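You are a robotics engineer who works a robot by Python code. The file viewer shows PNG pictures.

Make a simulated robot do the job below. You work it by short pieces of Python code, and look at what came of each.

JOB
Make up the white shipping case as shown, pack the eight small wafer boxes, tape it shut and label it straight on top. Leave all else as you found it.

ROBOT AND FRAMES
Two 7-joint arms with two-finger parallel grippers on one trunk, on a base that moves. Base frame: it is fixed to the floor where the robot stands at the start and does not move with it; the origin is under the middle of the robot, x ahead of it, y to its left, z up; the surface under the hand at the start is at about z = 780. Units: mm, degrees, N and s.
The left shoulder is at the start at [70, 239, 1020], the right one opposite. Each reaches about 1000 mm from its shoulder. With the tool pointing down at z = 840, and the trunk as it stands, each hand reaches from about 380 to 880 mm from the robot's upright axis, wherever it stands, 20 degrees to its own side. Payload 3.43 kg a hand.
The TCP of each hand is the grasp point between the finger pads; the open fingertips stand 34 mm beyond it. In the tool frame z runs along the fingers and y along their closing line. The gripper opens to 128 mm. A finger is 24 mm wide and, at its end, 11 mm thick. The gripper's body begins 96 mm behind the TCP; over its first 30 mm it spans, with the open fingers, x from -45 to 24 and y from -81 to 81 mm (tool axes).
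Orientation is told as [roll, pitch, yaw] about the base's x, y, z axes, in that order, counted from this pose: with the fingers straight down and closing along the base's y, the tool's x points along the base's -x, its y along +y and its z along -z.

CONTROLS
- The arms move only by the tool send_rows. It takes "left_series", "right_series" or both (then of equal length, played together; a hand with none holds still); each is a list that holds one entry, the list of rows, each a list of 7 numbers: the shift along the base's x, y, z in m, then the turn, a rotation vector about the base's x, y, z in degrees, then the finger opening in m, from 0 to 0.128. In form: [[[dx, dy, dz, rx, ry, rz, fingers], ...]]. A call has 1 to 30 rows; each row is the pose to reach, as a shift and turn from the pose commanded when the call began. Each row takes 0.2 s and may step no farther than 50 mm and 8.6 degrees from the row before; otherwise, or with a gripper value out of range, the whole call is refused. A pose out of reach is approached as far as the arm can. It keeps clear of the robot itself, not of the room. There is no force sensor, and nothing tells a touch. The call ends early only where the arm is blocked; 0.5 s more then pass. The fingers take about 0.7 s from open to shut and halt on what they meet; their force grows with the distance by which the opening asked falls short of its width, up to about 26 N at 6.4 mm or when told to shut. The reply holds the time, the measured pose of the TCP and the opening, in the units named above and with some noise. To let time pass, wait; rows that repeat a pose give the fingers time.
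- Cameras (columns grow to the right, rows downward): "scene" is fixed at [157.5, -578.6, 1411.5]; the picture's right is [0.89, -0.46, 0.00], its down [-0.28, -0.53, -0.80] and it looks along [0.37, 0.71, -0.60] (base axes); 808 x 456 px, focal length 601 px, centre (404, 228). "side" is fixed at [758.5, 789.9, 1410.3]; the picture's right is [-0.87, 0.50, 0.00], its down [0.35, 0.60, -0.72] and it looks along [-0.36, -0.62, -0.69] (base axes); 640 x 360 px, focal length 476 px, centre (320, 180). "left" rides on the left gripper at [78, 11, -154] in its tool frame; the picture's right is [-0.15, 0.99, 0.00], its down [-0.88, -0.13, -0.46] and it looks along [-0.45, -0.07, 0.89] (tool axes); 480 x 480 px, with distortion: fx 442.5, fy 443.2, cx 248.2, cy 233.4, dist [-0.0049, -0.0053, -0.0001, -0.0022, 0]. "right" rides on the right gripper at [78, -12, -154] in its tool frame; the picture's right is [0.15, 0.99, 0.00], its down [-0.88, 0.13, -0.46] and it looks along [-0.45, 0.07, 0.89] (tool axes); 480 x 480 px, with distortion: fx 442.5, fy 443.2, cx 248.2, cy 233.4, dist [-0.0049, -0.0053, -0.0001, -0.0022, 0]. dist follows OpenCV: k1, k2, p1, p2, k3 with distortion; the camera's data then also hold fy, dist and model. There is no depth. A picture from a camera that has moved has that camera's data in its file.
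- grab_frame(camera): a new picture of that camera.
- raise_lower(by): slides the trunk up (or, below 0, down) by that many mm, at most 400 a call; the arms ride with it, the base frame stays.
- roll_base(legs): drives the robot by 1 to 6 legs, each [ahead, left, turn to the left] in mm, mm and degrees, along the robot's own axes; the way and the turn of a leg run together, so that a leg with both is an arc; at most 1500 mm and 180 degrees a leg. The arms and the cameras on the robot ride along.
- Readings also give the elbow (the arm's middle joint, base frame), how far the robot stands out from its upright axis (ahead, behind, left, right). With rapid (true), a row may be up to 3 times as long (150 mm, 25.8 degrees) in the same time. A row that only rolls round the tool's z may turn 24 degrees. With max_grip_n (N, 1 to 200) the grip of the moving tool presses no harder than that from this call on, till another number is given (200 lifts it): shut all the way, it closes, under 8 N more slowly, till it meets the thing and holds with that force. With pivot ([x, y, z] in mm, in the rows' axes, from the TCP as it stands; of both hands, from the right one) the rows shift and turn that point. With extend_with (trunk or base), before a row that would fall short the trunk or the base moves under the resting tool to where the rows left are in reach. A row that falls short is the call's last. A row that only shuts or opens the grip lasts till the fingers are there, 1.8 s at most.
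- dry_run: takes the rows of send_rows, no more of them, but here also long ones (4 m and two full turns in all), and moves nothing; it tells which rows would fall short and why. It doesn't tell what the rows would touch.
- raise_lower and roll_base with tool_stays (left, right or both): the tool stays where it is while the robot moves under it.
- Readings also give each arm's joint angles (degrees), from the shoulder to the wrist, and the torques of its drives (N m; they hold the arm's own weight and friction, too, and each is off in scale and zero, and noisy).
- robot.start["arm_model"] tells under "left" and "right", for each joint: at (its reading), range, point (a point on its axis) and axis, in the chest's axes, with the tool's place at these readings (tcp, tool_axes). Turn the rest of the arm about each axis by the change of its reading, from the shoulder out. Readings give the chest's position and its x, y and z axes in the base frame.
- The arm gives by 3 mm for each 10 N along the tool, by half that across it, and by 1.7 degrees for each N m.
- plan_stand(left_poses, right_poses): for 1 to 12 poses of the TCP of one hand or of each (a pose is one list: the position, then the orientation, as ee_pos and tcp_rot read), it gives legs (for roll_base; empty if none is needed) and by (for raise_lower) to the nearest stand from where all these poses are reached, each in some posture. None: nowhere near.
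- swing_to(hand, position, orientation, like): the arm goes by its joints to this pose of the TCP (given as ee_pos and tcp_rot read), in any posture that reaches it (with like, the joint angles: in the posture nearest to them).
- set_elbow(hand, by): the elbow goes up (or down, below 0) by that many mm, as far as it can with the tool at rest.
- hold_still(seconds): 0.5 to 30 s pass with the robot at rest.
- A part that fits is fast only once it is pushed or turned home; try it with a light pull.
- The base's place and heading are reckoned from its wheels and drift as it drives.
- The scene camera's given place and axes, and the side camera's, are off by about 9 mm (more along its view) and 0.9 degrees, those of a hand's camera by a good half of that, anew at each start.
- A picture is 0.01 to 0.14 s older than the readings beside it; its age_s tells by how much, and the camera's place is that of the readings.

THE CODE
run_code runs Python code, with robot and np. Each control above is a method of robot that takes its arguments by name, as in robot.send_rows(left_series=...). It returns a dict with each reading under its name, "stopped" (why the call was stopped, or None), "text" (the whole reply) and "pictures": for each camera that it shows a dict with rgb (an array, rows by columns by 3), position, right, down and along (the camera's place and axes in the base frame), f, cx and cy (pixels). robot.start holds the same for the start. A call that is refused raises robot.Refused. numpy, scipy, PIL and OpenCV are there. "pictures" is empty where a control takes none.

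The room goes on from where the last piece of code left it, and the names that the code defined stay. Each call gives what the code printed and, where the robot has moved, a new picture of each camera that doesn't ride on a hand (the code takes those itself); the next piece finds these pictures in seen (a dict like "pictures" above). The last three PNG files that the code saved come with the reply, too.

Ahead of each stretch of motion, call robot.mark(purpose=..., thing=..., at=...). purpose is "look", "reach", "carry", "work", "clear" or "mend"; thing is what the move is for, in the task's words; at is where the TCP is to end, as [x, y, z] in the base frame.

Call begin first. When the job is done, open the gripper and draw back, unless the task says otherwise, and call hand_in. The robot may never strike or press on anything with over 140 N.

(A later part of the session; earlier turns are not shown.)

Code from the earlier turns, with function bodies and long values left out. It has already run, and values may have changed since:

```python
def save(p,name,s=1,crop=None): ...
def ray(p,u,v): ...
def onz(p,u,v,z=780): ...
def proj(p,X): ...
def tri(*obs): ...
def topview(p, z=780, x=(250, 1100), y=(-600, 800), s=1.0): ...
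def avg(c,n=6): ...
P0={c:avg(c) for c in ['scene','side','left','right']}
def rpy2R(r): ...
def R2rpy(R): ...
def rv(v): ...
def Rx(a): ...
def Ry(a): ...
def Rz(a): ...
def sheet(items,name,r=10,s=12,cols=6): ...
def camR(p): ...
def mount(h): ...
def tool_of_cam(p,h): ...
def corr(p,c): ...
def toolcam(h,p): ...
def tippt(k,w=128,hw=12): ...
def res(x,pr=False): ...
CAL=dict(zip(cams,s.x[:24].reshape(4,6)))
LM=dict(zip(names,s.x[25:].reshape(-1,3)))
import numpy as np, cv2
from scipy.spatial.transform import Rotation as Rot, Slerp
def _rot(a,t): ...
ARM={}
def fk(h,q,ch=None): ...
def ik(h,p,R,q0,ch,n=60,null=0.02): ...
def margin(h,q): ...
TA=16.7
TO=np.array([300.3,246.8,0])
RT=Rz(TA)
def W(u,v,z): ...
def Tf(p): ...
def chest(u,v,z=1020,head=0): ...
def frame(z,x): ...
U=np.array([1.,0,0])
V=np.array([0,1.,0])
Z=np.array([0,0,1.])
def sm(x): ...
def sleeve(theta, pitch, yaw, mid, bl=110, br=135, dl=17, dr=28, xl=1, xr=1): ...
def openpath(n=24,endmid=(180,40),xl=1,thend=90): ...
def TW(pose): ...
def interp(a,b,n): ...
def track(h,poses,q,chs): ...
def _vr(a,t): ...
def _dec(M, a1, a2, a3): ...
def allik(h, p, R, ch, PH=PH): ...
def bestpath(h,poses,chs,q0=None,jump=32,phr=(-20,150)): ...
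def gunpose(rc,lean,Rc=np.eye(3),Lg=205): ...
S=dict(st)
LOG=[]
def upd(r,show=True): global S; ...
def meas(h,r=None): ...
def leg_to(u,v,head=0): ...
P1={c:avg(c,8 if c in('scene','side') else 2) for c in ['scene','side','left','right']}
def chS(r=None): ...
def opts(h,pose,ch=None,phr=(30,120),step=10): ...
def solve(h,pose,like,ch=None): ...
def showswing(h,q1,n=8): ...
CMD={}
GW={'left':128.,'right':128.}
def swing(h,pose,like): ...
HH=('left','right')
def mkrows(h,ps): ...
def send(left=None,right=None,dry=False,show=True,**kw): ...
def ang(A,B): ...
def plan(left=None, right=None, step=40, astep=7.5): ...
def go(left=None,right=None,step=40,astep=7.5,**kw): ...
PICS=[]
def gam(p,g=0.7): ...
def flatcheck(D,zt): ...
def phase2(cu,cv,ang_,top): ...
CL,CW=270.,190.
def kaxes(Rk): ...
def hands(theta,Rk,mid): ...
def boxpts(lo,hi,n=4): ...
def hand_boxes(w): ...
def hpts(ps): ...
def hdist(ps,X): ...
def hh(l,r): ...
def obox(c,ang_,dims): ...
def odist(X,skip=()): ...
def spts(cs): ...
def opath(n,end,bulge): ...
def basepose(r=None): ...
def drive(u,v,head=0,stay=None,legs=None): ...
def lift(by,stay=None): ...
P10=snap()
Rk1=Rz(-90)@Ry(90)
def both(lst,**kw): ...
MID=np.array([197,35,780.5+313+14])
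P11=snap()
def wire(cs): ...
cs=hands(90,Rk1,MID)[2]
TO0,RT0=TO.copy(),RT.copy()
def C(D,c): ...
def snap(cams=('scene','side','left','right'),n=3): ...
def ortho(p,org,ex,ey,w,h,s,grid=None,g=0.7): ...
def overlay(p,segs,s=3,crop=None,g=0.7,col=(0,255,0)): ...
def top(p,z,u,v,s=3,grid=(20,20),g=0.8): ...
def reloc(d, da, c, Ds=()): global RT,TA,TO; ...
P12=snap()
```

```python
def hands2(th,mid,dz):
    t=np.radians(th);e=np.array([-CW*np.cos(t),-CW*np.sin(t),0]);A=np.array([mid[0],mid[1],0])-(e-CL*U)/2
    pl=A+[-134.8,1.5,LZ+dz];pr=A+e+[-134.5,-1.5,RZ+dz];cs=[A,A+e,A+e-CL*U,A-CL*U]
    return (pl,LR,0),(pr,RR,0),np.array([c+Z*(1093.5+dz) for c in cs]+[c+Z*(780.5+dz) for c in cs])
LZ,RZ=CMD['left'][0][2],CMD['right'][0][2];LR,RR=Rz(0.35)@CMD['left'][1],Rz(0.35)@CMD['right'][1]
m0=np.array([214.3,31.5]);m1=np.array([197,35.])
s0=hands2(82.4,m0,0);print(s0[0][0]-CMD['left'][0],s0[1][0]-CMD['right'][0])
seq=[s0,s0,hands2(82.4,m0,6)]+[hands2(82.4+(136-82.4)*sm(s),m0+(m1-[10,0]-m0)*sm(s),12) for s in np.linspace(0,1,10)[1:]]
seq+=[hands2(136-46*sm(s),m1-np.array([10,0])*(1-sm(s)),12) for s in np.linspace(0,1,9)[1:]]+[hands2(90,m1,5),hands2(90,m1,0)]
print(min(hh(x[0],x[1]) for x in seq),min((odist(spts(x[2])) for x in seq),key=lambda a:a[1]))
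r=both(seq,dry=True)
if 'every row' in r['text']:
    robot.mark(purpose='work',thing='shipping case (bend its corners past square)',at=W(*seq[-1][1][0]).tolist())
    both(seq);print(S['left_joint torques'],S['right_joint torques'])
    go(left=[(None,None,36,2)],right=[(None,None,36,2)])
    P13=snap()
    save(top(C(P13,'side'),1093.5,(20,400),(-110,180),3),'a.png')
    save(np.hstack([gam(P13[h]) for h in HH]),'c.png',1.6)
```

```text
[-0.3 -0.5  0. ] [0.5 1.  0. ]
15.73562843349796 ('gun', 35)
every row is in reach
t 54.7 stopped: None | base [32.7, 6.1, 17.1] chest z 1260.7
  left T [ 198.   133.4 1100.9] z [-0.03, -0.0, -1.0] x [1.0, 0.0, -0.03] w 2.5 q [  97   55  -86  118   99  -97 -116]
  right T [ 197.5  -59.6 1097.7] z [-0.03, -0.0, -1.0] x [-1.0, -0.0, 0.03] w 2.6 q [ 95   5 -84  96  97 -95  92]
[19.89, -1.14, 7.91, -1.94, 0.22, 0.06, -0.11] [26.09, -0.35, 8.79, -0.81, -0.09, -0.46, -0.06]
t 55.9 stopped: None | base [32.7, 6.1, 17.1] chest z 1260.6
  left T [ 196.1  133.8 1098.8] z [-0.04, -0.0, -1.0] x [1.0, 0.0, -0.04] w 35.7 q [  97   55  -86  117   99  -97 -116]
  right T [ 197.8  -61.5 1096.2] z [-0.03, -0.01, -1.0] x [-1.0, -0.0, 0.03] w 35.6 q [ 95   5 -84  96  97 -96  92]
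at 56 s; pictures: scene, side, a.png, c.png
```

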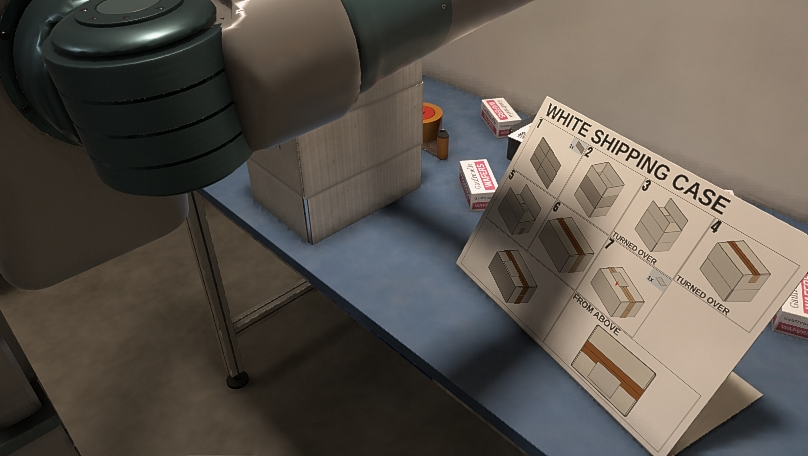

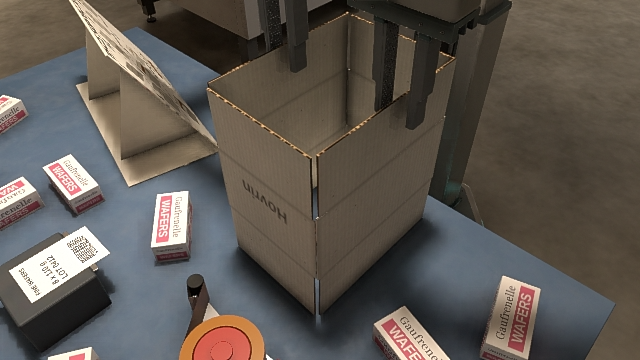

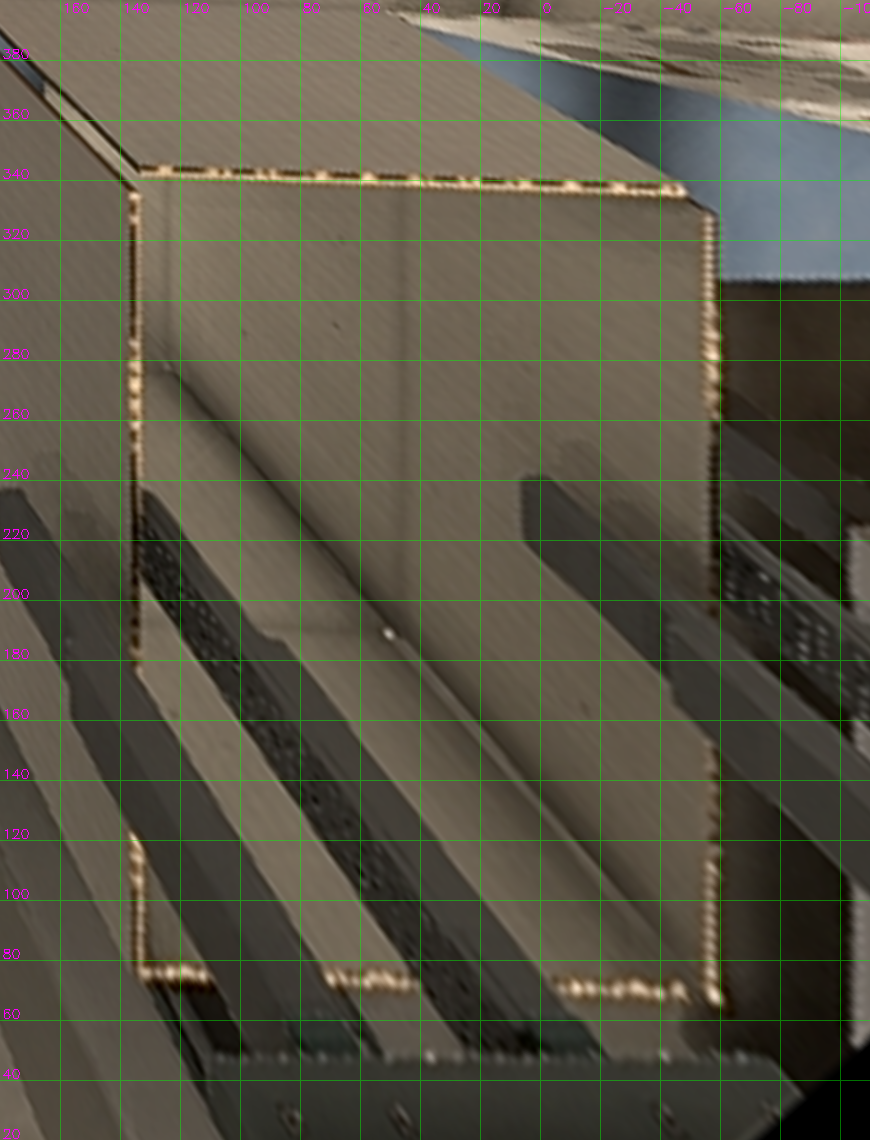

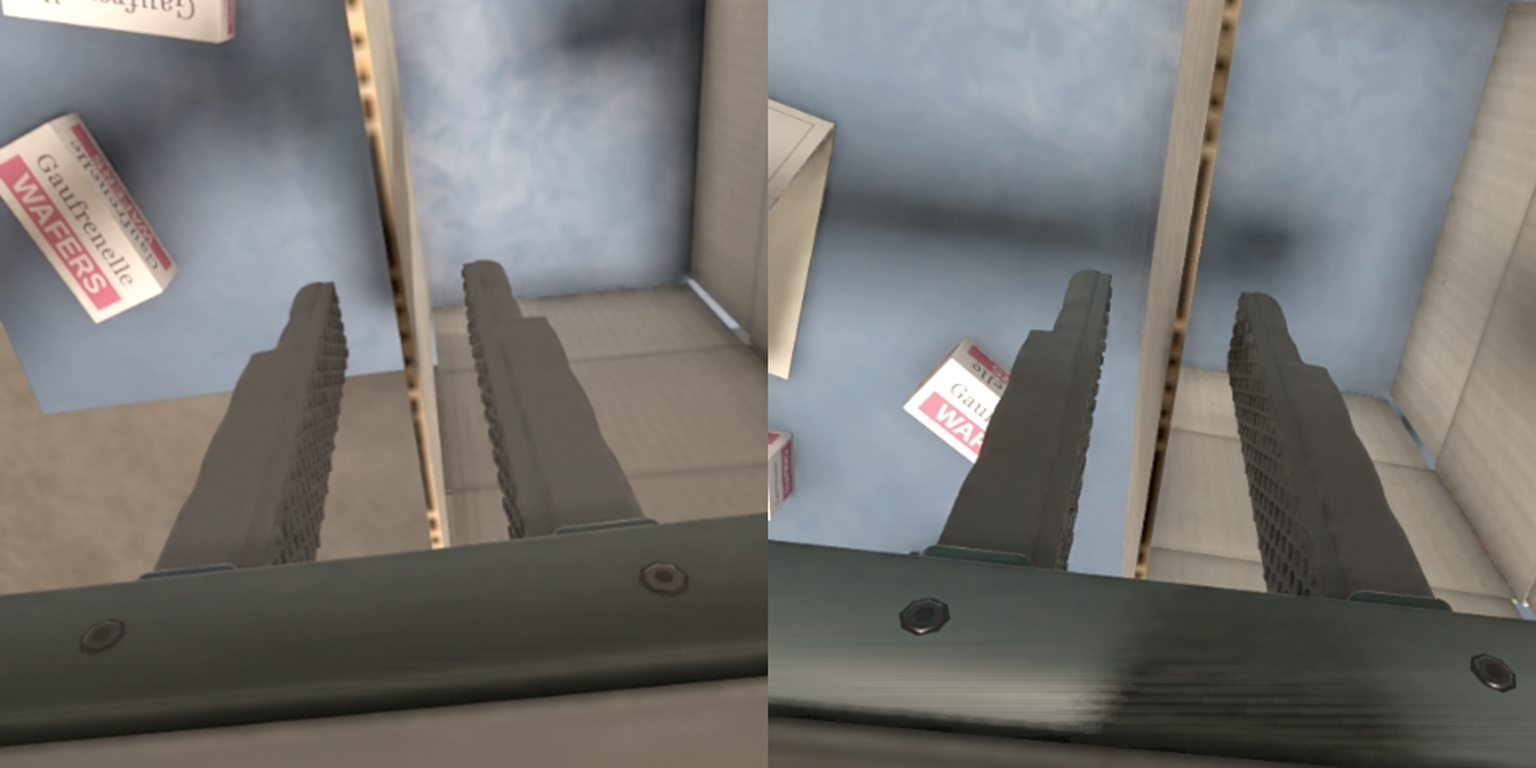

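```python
def bez(P,n,ease=True):
    P=np.array(P,float);out=[]
    for s in np.linspace(0,1,n+1)[1:]:
        s=0.5*s+0.5*sm(s) if ease else s;Q=P.copy()
        while len(Q)>1: Q=Q[:-1]*(1-s)+Q[1:]*s
        out.append(Q[0])
    return out
def curve(start,P,R1,w1,n,r0=0.,r1=1.,ease=True,w0=0.,wend=1.):
    p0,R0_,wa=start;sl=Slerp([0,1],Rot.from_matrix([R0_,R1]));ps=bez([p0]+list(P),n,ease)
    return [(p,sl(float(0.5*np.clip((s-r0)/(r1-r0),0,1)+0.5*sm((s-r0)/(r1-r0)))).as_matrix(),wa+(w1-wa)*np.clip((s-w0)/(wend-w0),0,1)) for p,s in zip(ps,np.linspace(0,1,n+1)[1:])]
def cur(h): return (CMD[h][0],CMD[h][1],GW[h])
def steps(h,ps):
    q=[cur(h)]+ps;return round(max(np.linalg.norm(q[j+1][0]-q[j][0]) for j in range(len(ps))),1),round(max(ang(q[j+1][1],q[j][1]) for j in range(len(ps))),1)
def shortfold(c,Rc,zc,sg,phimax,rho=66,w=60,half=135):
    out=[];R=Rc@frame(-Z,sg*U)
    for ph in list(np.linspace(0,90,9))+list(np.linspace(90,phimax,4)[1:]):
        t=np.radians(ph)
        if ph<=90: si,h=rho*np.sin(t)-3*np.cos(t),rho*np.cos(t)+3*np.sin(t)
        else: si=rho+6*(ph-90)/32;h=-(si-24)*np.tan(t-np.pi/2)+3/np.cos(t-np.pi/2)
        out.append((np.array([c[0],c[1],0])+Rc@np.array([sg*(half-si+12),0,zc+h+34]),R,w))
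    return out
cc=np.array([199,37.]);Rc=Rz(-1)
seq={}
for h,sg in(('left',1),('right',-1)):
    f=shortfold(cc,Rc,995,sg,122);p0=CMD[h][0];pre=f[0][0]+sg*U*14
    up=(np.array([p0[0]+sg*15,p0[1],1140.]),CMD[h][1],40)
    a=curve(cur(h),[[p0[0],p0[1],1135],up[0]],CMD[h][1],40,2)
    b=curve(a[-1],[[pre[0],p0[1],1146],[pre[0],pre[1],1146],[pre[0],pre[1],1138]],f[0][1],60,7)
    c_=[(np.array([pre[0],pre[1],1112.]),f[0][1],60),(pre-sg*U*5,f[0][1],60)]
    seq[h]=a+b+c_+f;print(steps(h,seq[h]),len(seq[h]))
print(min(hh(l,r_) for l,r_ in zip(seq['left'],seq['right'])))
r=send(**seq,dry=True)
if 'every row' in r['text']:
    robot.mark(purpose='work',thing='short bottom flaps of the case',at=W(*seq['right'][-1][0]).tolist())
    send(**seq);P14=snap()
    save(np.hstack([gam(P14[h]) for h in HH]),'c.png',1.6)
```

```text
(np.float64(46.1), np.float64(0.4)) 23
(np.float64(45.3), np.float64(0.4)) 23
30.99999999999997
every row is in reach
t 61.0 stopped: None | base [32.7, 6.1, 17.1] chest z 1258.0
  left T [ 273.9   38.3 1002.5] z [0.0, 0.01, -1.0] x [1.0, -0.02, 0.0] w 59.5 q [  89   39  -91  105   88  -89 -115]
  right T [ 125.7   38.8 1003.6] z [0.01, -0.01, -1.0] x [-1.0, 0.01, -0.01] w 59.4 q [ 91  -9 -94  95  90 -87 104]
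at 61 s; pictures: scene, side, c.png
```

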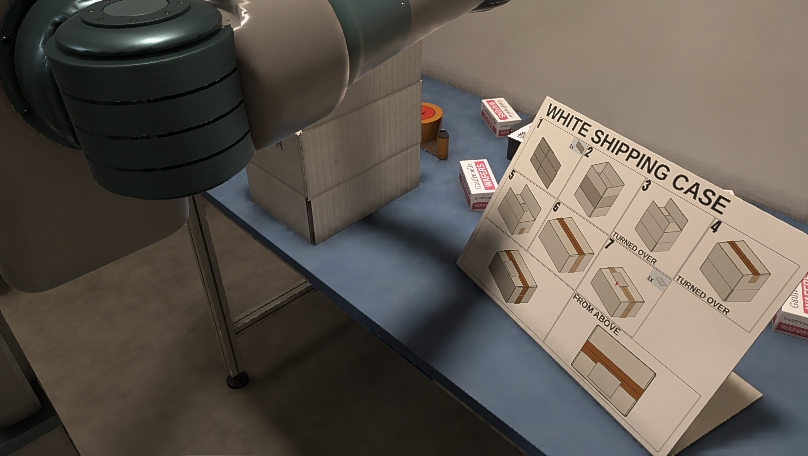

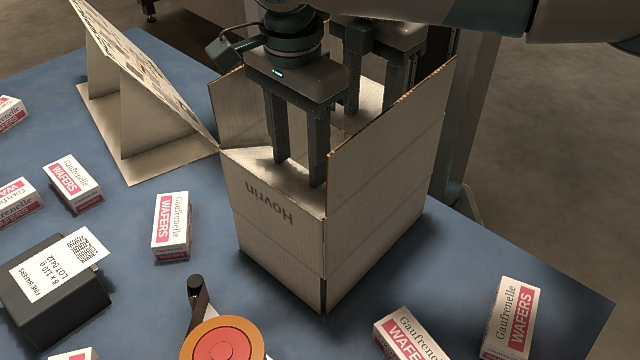

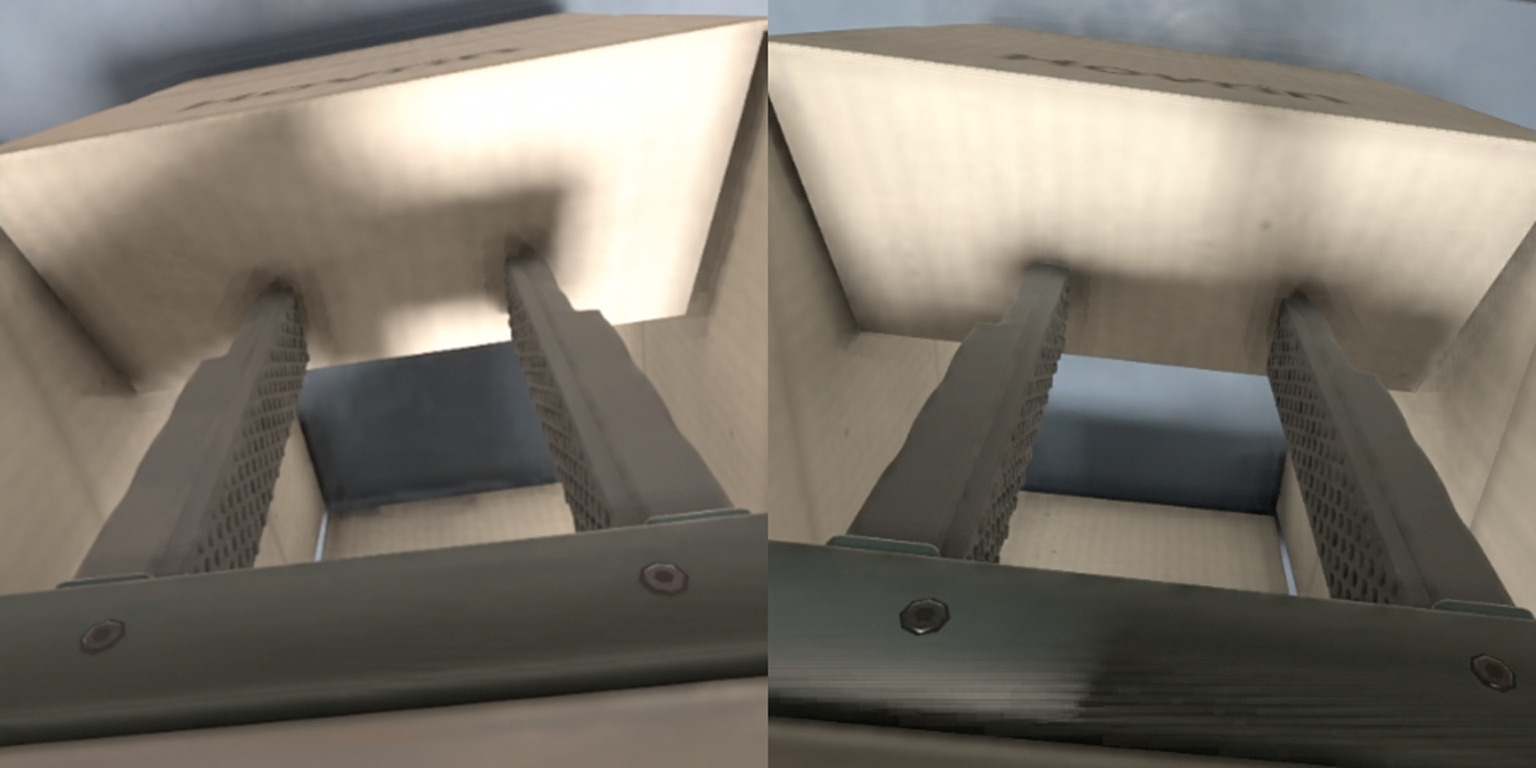

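```python
def longpose(c,Rc,zc,sg,phi,lam,rho,w,camup,gap=0,du=0,half=95):
    m=-sg*V;t=np.radians(phi);l=np.radians(lam);d=np.sin(t)*m+np.cos(t)*Z;o=-np.cos(t)*m+np.sin(t)*Z
    z=np.cos(l)*m-np.sin(l)*Z;xu=np.sin(l)*m+np.cos(l)*Z
    k=np.clip((phi-lam)/25,-1,1)   # which edge of the tip leads
    tipc=-half*m+zc*Z+(3+gap+12*abs(xu@o))*o+(rho+12*k*(xu@d))*d
    return (np.array([c[0],c[1],0])+Rc@(tipc-34*z+du*U),Rc@frame(z,xu if camup else -xu),w)
cc=np.array([200,38.]);Rc=Rz(-0.5)
preL=longpose(cc,Rc,999,1,0,50,66,6,False,gap=16);preR=longpose(cc,Rc,999,-1,0,40,74,70,True,gap=16)
print(preL[0],preR[0])
pl,pr=CMD['left'][0],CMD['right'][0]
a=curve(cur('left'),[pl+[5,0,60],pl+[15,0,112]],CMD['left'][1],40,4);b=curve(cur('right'),[pr+[-5,0,60],pr+[-15,0,112]],CMD['right'][1],60,4)
a+=curve(a[-1],[[300,40,1190],[290,130,1190],[215,200,1190],preL[0]+[0,15,40],preL[0]],preL[1],6,17,0.08,0.9)
b+=curve(b[-1],[[100,36,1200],[110,-50,1200],[185,-130,1200],preR[0]+[0,-15,40],preR[0]],preR[1],70,17,0.08,0.9)
def casepts(c,Rc,z0,z1,hl=138,hw=98): 
    cs=[np.array([c[0],c[1],0])+Rc@np.array([x*hl,y*hw,z]) for z in(z1,z0) for x,y in((1,1),(1,-1),(-1,-1),(-1,1))];return np.array(cs)
LF=np.array([np.array([cc[0],cc[1],0])+Rc@np.array([x,y,z]) for x in np.linspace(-133,133,40) for y in(-96.5,96.5) for z in np.linspace(999,1094,10)])
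print(steps('left',a),steps('right',b),'hh',min(hh(l,r_) for l,r_ in zip(a,b)),[round(hdist(x,LF)) for x in a],[round(hdist(x,LF)) for x in b])
r=send(left=a,right=b,dry=True)
for h,ps in(('left',a),('right',b)):
    v,ph,Q=bestpath(h,[TW(x[:2]) for x in ps],chS(),np.array(S[h+'_joint angles']));print(v,ph if Q is None else Q[-1])
```

```text
[ 201.3  183.  1083.3] [ 198.7 -109.8 1085.7]
(np.float64(34.2), np.float64(8.7)) (np.float64(34.2), np.float64(8.9)) hh 58.474416077201354 [32, 50, 54, 64, 66, 64, 60, 55, 50, 46, 45, 46, 44, 40, 37, 31, 25, 23, 22, 20, 18] [32, 46, 47, 55, 53, 51, 49, 48, 47, 49, 52, 53, 52, 47, 41, 35, 29, 23, 22, 20, 18]
every row is in reach
15.0 [ 115.8   71.7 -121.8  106.1  133.6  -63.4  -70.9]
14.0863339965223 [ 109.5   30.9 -119.2  117.5  119.5  -17.6  152.8]
at 61 s; pictures: scene, side
```

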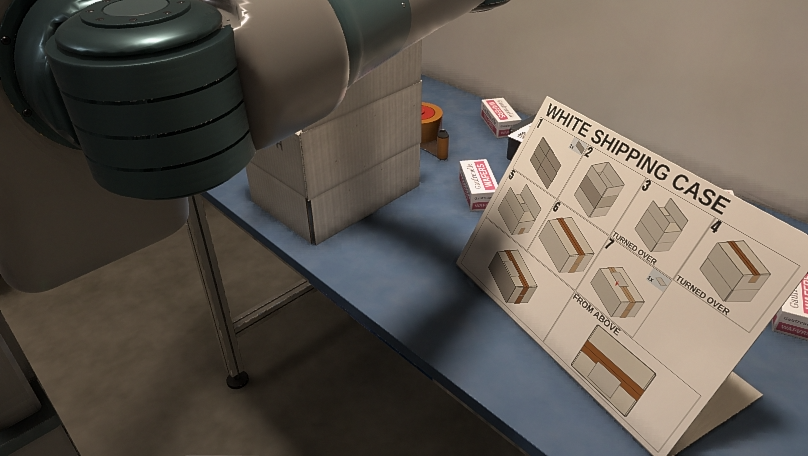

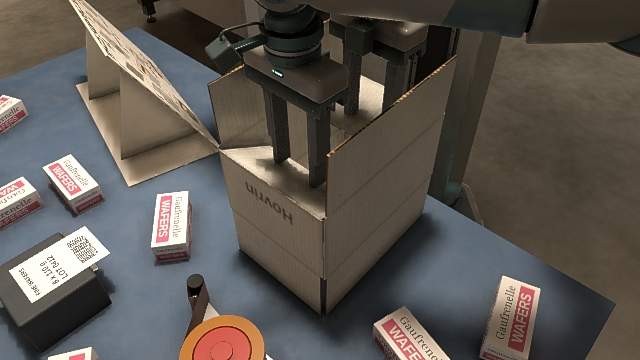

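```python
def chz(dz):
    c=chS();return (np.array([c[0][0],c[0][1],1020.+dz]),c[1])
def pp_(v,ph,Q,k=4):
    print('   margin',round(v),ph if Q is None else [int(x) for x in ph[::k]])
    if Q is not None:
        for q in list(Q[::k])+[Q[-1]]: print('    ',q.round().astype(int))
for camup in(True,False):
    preR=longpose(cc,Rc,999,-1,0,40,74,70,camup,gap=16)
    b=curve(cur('right'),[pr+[-5,0,60],pr+[-15,0,112]],CMD['right'][1],60,4)
    b+=curve(b[-1],[[100,36,1200],[110,-50,1200],[185,-130,1200],preR[0]+[0,-15,40],preR[0]],preR[1],70,18,0.08,0.9)
    f=[longpose(cc,Rc,999,-1,p,40-34*p/90,74+8*p/90,70,camup) for p in np.linspace(0,90,10)]
    ps=b+f+[f[-1]]*4;chs=[chS()]*(len(ps)-4)+[chz(z) for z in(280,320,360,400)]
    print('right camup',camup);pp_(*bestpath('right',[TW(x[:2]) for x in ps],chs,np.array(S['right_joint angles'])),k=7)
t=[(-149,-55,-20),(-149,-10,-18),(-140,10,-10),(-100,11,0),(-50,11,8),(0,11,14),(50,11,20),(100,11,25),(138,11,28),(149,-5,28),(149,-55,28),(152,-55,5)]
for xs in(1,-1):
  for dz in(240,330,400):
    tp_=[gunpose(np.array([cc[0]+a_,cc[1],1002+z]),l,np.eye(3),190) for a_,z,l in t];tp_=[(p,R@np.diag([xs,xs,1])) for p,R in tp_]
    print('tape cam to handle end' if xs==1 else 'tape cam to roller',dz);pp_(*bestpath('left',[TW(x) for x in tp_],chz(dz),jump=45),k=5)
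for xs in(1,-1): opts('left',(np.array([460,180,815.]),frame(-Z,xs*V)),chz(240),(50,110),20)
```

```text
right camup True
   margin 14 [90, 110, 110, 115, 95, 50]
     [ 90  -9 -89  95  90 -91 104]
     [114  -3 -93  97 117 -77 109]
     [ 115   26 -107  111  130  -46  129]
     [ 109   31 -119  117  120  -18  153]
     [  82   28 -100  112  109   -8  148]
     [ 32  18 -61  86 118 -36  96]
     [ 32  18 -61  86 118 -36  96]
right camup False
   margin 14 [90, 100, 65, 55, 25, 10]
     [ 90  -9 -89  95  90 -91 104]
     [107  -3 -85 102 102 -87  97]
     [ 79  22 -59 124  81 -85  39]
     [ 59  27 -52 117  84 -72 -12]
     [ 34   8 -33 112  74 -71 -29]
     [ 16   1 -26  86  86 -65 -76]
     [ 16   1 -26  86  86 -65 -76]
tape cam to handle end 240
   margin 2 [0, 0, 0]
     [  8   7  38 140 -55 107 -44]
     [ 38  13  16 102 -73 102 -22]
     [ 57  13   8  47 -86 105 -47]
     [ 46  13  11  72 -81 105 -54]
tape cam to handle end 330
   margin 8 [15, 10, 10]
     [ -7  11  30 133 -61 104 -68]
     [ 28  18  11  99 -71  97 -36]
     [ 56  15  -1  34 -80 102 -62]
     [ 41  16   4  65 -76 100 -67]
tape cam to handle end 400
   margin -99 10
tape cam to roller 240
   margin 2 [0, 0, 0]
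     [  8   7  38 140 -55 107 136]
     [ 38  13  16 102 -73 102 158]
     [ 57  13   8  47 -86 105 133]
     [ 46  13  11  72 -81 105 126]
tape cam to roller 330
   margin 8 [15, 10, 10]
     [ -7  11  30 132 -61 104 112]
     [ 28  18  11  99 -71  97 144]
     [ 56  15  -1  34 -80 102 118]
     [ 41  16   4  65 -76 100 113]
tape cam to roller 400
   margin -99 10
left 2 50 [  62   19  -45   37 -133   88   98] m 27 elbow [ 125.  204. 1088.]
left 2 70 [  67   22  -66   37 -114   82  102] m 33 elbow [ 130.  220. 1113.]
left 2 90 [ 73  24 -88  37 -96  75 104] m 35 elbow [ 138.  227. 1143.]
left 2 110 [  79   23 -109   37  -77   68  104] m 35 elbow [ 147.  222. 1172.]
left 3 50 [ 62  19 -45  37  47 -88 -82] m 27 elbow [ 125.  204. 1088.]
left 3 70 [ 67  22 -66  37  66 -82 -78] m 33 elbow [ 130.  220. 1113.]
left 3 90 [ 73  24 -88  37  84 -75 -76] m 35 elbow [ 138.  227. 1143.]
left 3 110 [  79   23 -109   37  103  -68  -76] m 35 elbow [ 147.  222. 1172.]
left 2 50 [  62   19  -45   37 -133   88  -82] m 27 elbow [ 125.  204. 1088.]
left 2 70 [  67   22  -66   37 -114   82  -78] m 33 elbow [ 130.  220. 1113.]
left 2 90 [ 73  24 -88  37 -96  75 -76] m 35 elbow [ 138.  227. 1143.]
left 2 110 [  79   23 -109   37  -77   68  -77] m 35 elbow [ 147.  222. 1172.]
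left 3 50 [ 62  19 -45  37  47 -88  98] m 27 elbow [ 125.  204. 1088.]
left 3 70 [ 67  22 -66  37  66 -82 102] m 33 elbow [ 130.  220. 1113.]
left 3 90 [ 73  24 -88  37  84 -75 104] m 35 elbow [ 138.  227. 1143.]
left 3 110 [  79   23 -109   37  103  -68  104] m 35 elbow [ 147.  222. 1172.]
at 61 s; pictures: none, as the robot has not moved
```

```python
preR=longpose(cc,Rc,999,-1,0,40,74,70,True,gap=16)
a=curve(cur('left'),[pl+[5,0,60],pl+[15,0,112]],CMD['left'][1],40,4);b=curve(cur('right'),[pr+[-5,0,60],pr+[-15,0,112]],CMD['right'][1],60,4)
a+=curve(a[-1],[[300,40,1175],[290,130,1175],[215,200,1175],preL[0]+[0,15,40],preL[0]],preL[1],6,18,0.05,0.92)
b+=curve(b[-1],[[100,36,1180],[110,-50,1180],[185,-130,1180],preR[0]+[0,-15,40],preR[0]],preR[1],70,18,0.05,0.92)
print(steps('left',a),steps('right',b),'hh',min(hh(l,r_) for l,r_ in zip(a,b)),min(hdist(x,LF) for x in a+b))
fl=[longpose(cc,Rc,999,1,p,50,66,6,False) for p in np.linspace(0,90,7)];fr=[longpose(cc,Rc,999,-1,p,40-34*p/90,74+8*p/90,70,True) for p in np.linspace(0,90,7)]
r=send(left=a+fl,right=b+fr,dry=True)
if 'every row' in r['text']:
    robot.mark(purpose='reach',thing='long bottom flaps of the case',at=W(*preR[0]).tolist())
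    send(left=a,right=b);P15=snap()
    save(np.hstack([gam(P15[h]) for h in HH]),'c.png',1.6)
    sg_=wire(casepts(cc,Rc,780.5,1093.5,135,96.5))+wire(casepts(cc,Rc,880,995,138,98))
    save(overlay(C(P15,'side'),sg_,4,(170,0,480,350)),'a.png')
```

```text
(np.float64(34.2), np.float64(7.7)) (np.float64(34.2), np.float64(8.0)) hh 58.474416077201354 17.500352730131247
every row is in reach
t 66.1 stopped: None | base [32.7, 6.1, 17.1] chest z 1260.2
  left T [ 201.2  183.3 1081.7] z [-0.01, -0.65, -0.76] x [0.0, 0.76, -0.65] w 5.8 q [ 88  74 -86 107 125 -71 -64]
  right T [ 197.1 -109.9 1085.4] z [0.01, 0.76, -0.65] x [0.0, 0.65, 0.76] w 69.5 q [ 76  35 -75 118  91 -52 169]
at 66 s; pictures: scene, side, c.png, a.png
```

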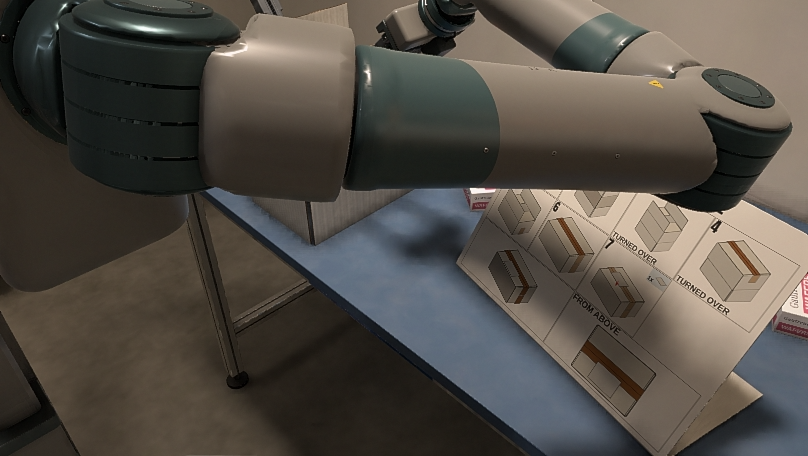

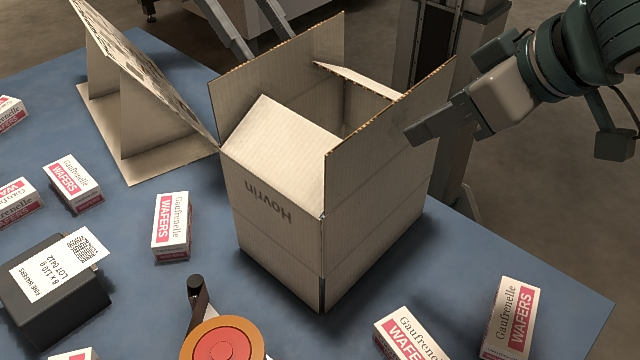

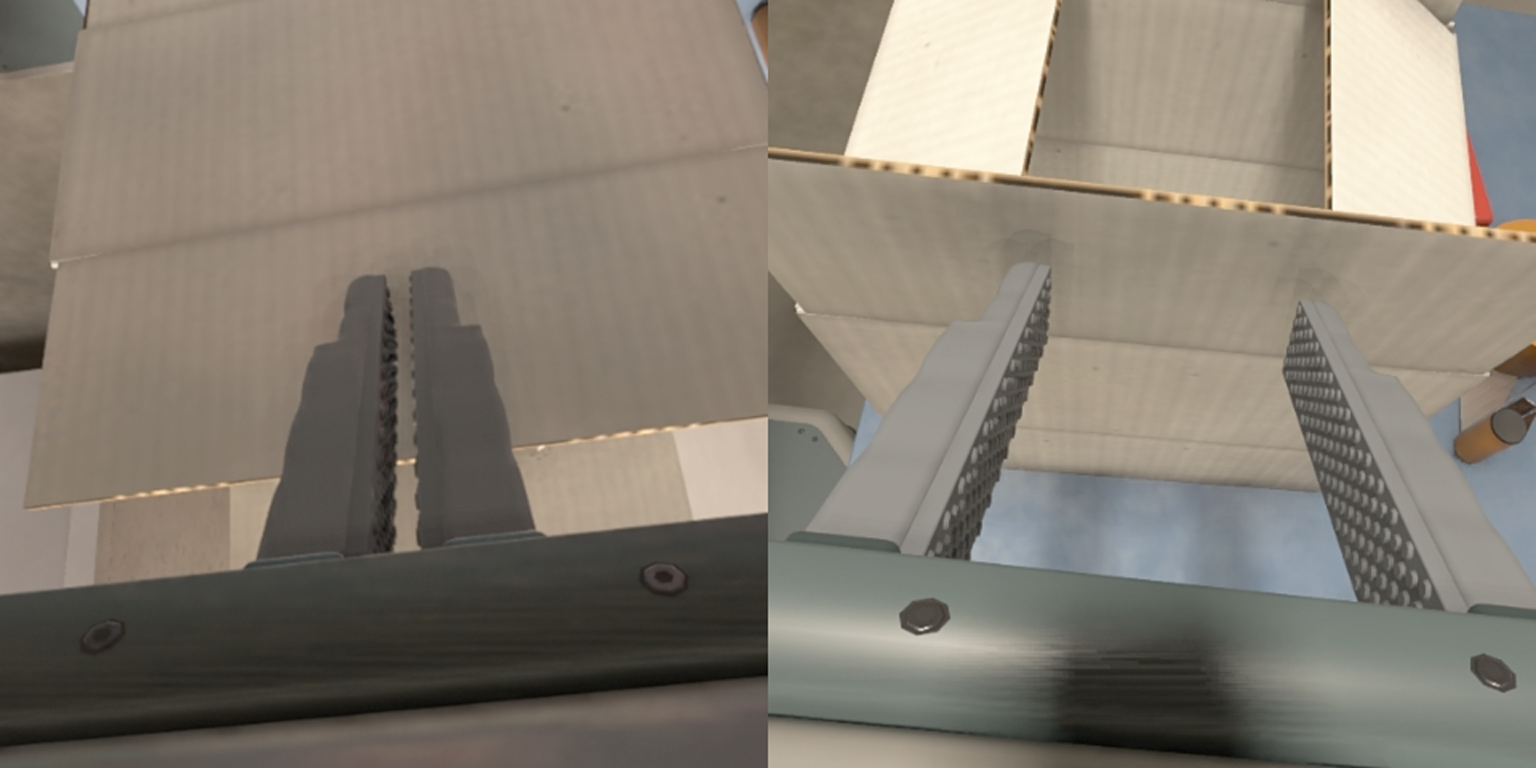

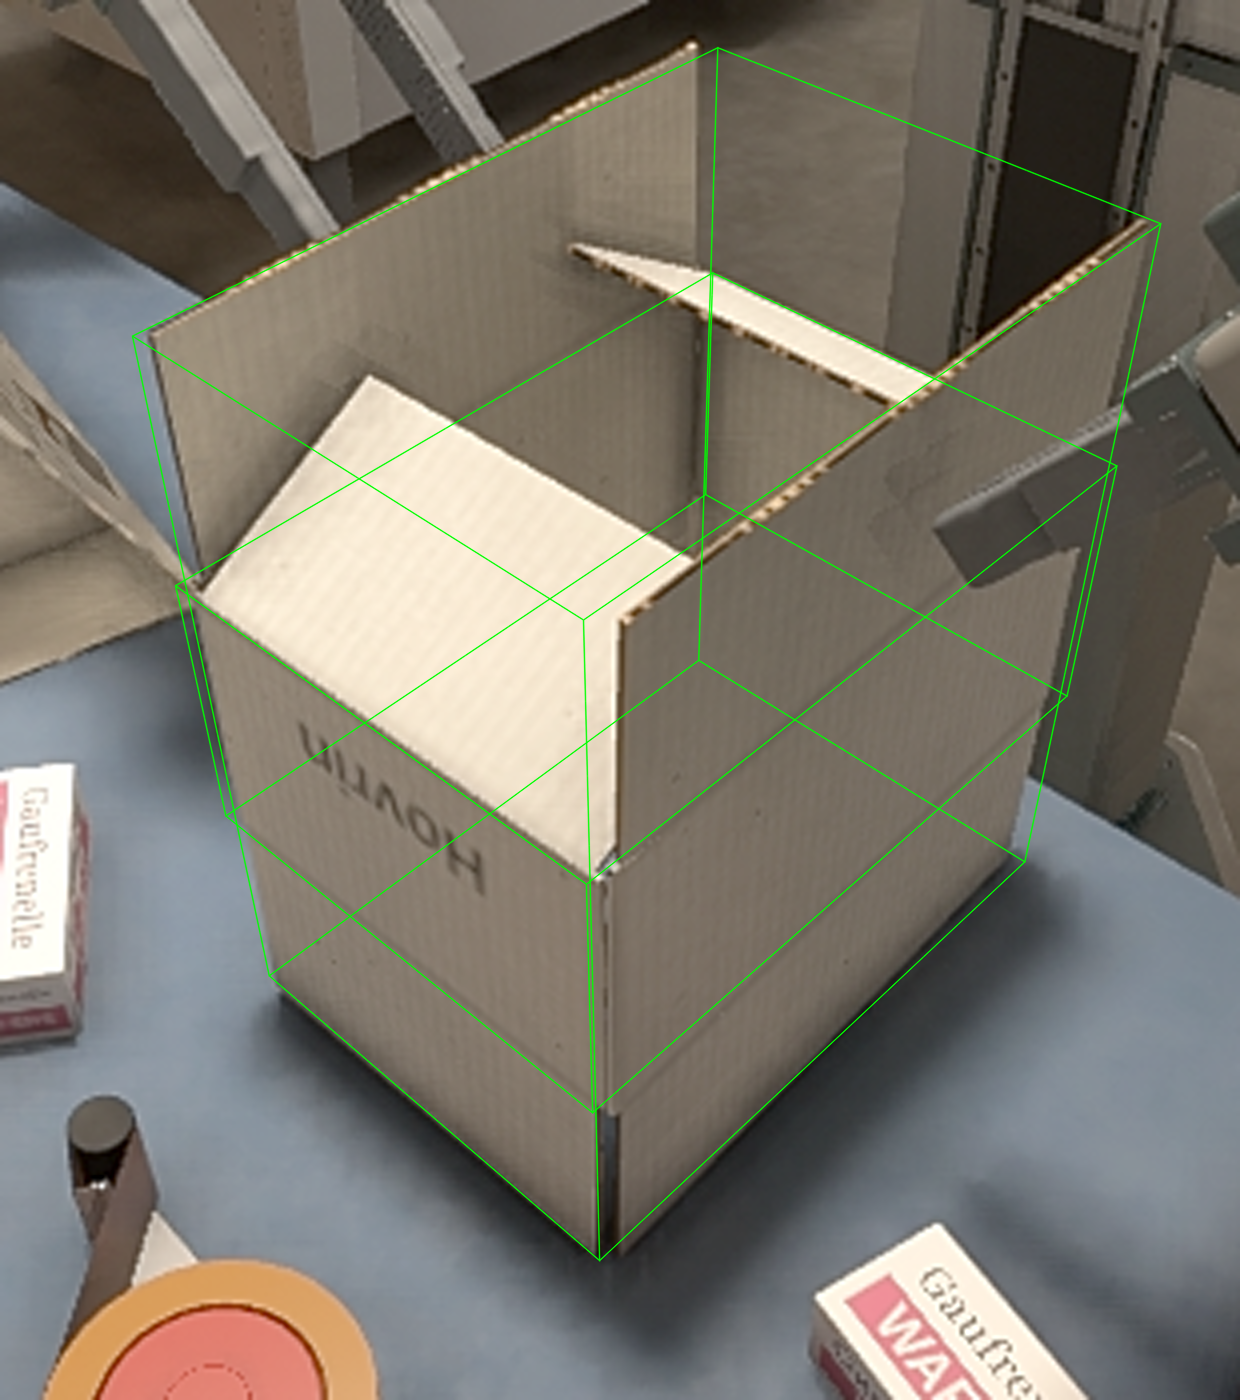

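```python
cl,cr,cs_=C(P15,'left'),C(P15,'right'),C(P15,'side')
print('NL',onz(cl,54/1.6,264/1.6,997),'NR',onz(cr,32/1.6,310/1.6,997),'FR',onz(cr,719/1.6,374/1.6,997),'FL',onz(cr,682/1.6,25/1.6,997))
print('side FL',onz(cs_,170+605/4,872/4,997),'FR',onz(cs_,170+200/4,595/4,997),'NR',onz(cs_,170+705/4,272/4,997))
print('tri FL',tri((cr,682/1.6,25/1.6),(cs_,170+605/4,872/4)),'tri FR',tri((cr,719/1.6,374/1.6),(cs_,170+200/4,592/4)))
save(np.hstack([top(cr,997,(30,370),(-100,170),3),top(cs_,997,(30,370),(-100,170),3)]),'a.png')
```

```text
NL [ 64.7 125.3 997. ] NR [ 66.8 -69.2 997. ] FR [331.4 -59.9 997. ] FL [330.3 131.3 997. ]
side FL [333.  136.7 997. ] FR [335.8 -49.  997. ] NR [ 65.4 -59.5 997. ]
tri FL (array([331.7, 134.9, 994.3]), [0.3, 0.3]) tri FR (array([332.9, -56.7, 992.2]), [1.6, 1.6])
at 66 s; pictures: a.png
```

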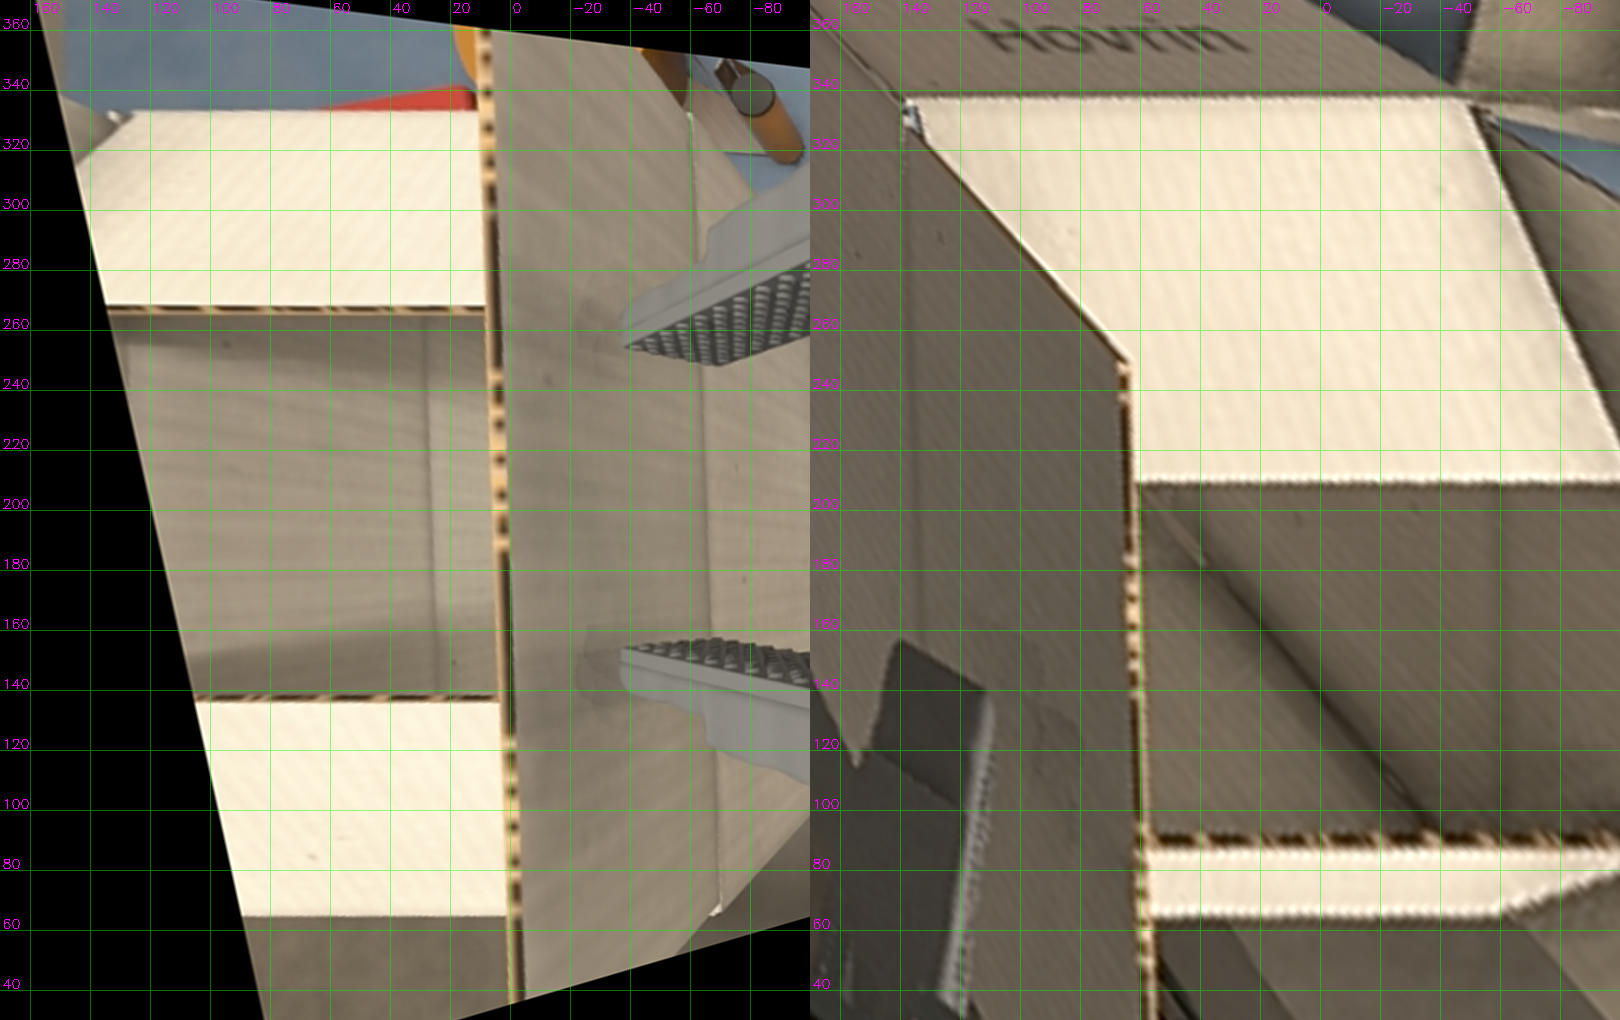

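```python
cc=np.array([199,35.]);Rc=Rz(2)
def tippose(tip,sg,lam,w,camup,Rc=np.eye(3)):
    m=-sg*V;l=np.radians(lam);z=np.cos(l)*m-np.sin(l)*Z;xu=np.sin(l)*m+np.cos(l)*Z
    return (np.array(tip,float)-34*(Rc@z),Rc@frame(z,xu if camup else -xu),w)
over=tippose([199,76,1075],1,72,124,False);press=tippose([199,76,993],1,72,124,False)
pl=CMD['left'][0]
a=curve(cur('left'),[pl+[0,4,75],over[0]+[0,25,75],over[0]+[0,0,50],over[0]],over[1],124,8,0,0.9,wend=0.8)
a+=curve(a[-1],[press[0]],press[1],124,5)
b=[cur('right')]*9+curve(cur('right'),[longpose(cc,Rc,999,-1,0,40,74,70,True,gap=3)[0]],longpose(cc,Rc,999,-1,0,40,74,70,True)[1],70,4)
fr=[longpose(cc,Rc,999,-1,p,40-34*p/90,74+8*p/90,70,True,gap=0.5) for p in np.linspace(0,88,12)[1:]]
b+=fr;a+=[a[-1]]*len(fr)
LFl=np.array([np.array([cc[0],cc[1],0])+Rc@np.array([x,96.5,z]) for x in np.linspace(-133,133,60) for z in np.linspace(999,1094,20)])
print(steps('left',a),steps('right',b),'hh',min(hh(l,r_) for l,r_ in zip(a,b)),[round(hdist(x,LFl)) for x in a[:14]])
r=send(left=a,right=b,dry=True)
if 'every row' in r['text'] and min(hdist(x,LFl) for x in a)>7:
    robot.mark(purpose='work',thing='short bottom flaps (hold level) and right long flap (fold)',at=W(*b[-1][0]).tolist())
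    send(left=a,right=b);P16=snap();print(S['right_joint torques'],Tf(S['right_elbow']))
    save(np.hstack([gam(P16[h]) for h in HH]),'c.png',1.6)
```

```text
(np.float64(27.8), np.float64(3.8)) (np.float64(12.9), np.float64(3.0)) hh 42.21822206170774 [18, 19, 24, 30, 36, 38, 36, 33, 28, 23, 16, 11, 7, 7]
every row is in reach
at 66 s; pictures: scene, side
```

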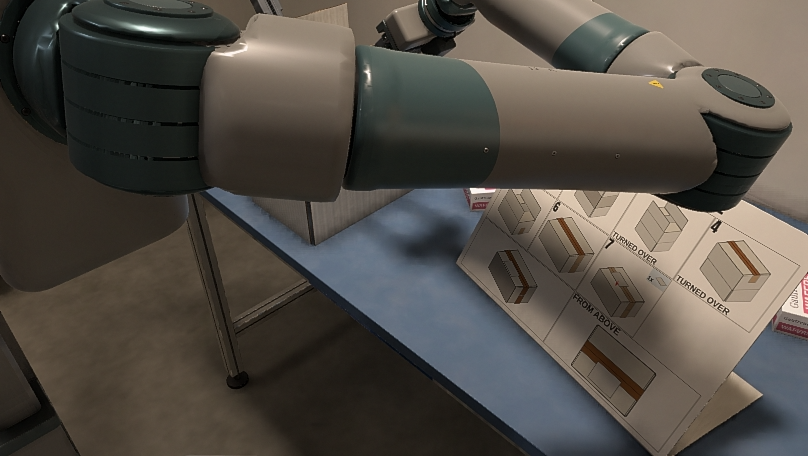

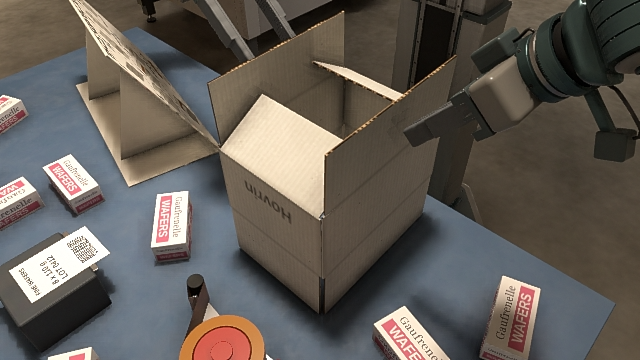

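```python
def armclear(h,pose,ch=None,phs=(20,40,60,80,100,120),skip=()):
    ch=ch or chS();Q,M,E=allik(h,*TW(pose[:2]),ch,np.array(phs,float));wr=pose[0]-236*pose[1][:,2];sh=Tf(ch[0]+ch[1]@ARM[h]['S']);out=[]
    for ph,e,m in zip(phs,E,M.max(0)):
        e=Tf(e);X=np.vstack([np.linspace(sh,e,15),np.linspace(e,wr,15)]);k,d=odist(X,skip);out.append((ph,k,d-65,int(m)))
    return out
print(armclear('right',b[-1]))
over=tippose([199,71,1075],1,72,124,False);press=tippose([199,71,993],1,72,124,False)
a=curve(cur('left'),[pl+[0,4,75],over[0]+[0,25,75],over[0]+[0,0,50],over[0]],over[1],124,8,0,0.9,wend=0.8)
a+=curve(a[-1],[press[0]],press[1],124,5);a+=[a[-1]]*len(fr)
print(min(hdist(x,LFl) for x in a),min(hh(l,r_) for l,r_ in zip(a,b)))
if min(x[2] for x in armclear('right',b[-1]))>10:
    robot.mark(purpose='work',thing='short bottom flaps (hold level) and right long flap (fold)',at=W(*b[-1][0]).tolist())
    send(left=a,right=b);P16=snap();print(S['right_joint torques'],Tf(S['right_elbow']))
    save(np.hstack([gam(P16[h]) for h in HH]),'c.png',1.6)
```

```text
[(20, 'card', 66, 28), (40, 'card', 66, 39), (60, 'card', 66, 39), (80, 'card', 66, 39), (100, 'card', 66, 25), (120, 'card', 66, 19)]
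11.655589729092647 37.33821699879334
!! off right [ 2.2 -2.9  9. ] 1.0
t 71.5 stopped: None | base [32.7, 6.1, 17.1] chest z 1259.1
  left T [ 197.5   84.1 1023.4] z [-0.0, -0.31, -0.95] x [-0.0, 0.95, -0.31] w 124.1 q [ 91  58 -93 119  99 -72 -31]
  right T [ 202.8  -13.5 1030.3] z [-0.04, 0.99, -0.1] x [-0.01, 0.1, 0.99] w 69.7 q [ 47  24 -63 105 108 -32 127]
[14.45, 0.44, 1.64, 1.47, -1.3, -1.99, -0.09] [  53.8 -540.7  999.6]
at 72 s; pictures: scene, side, c.png
```

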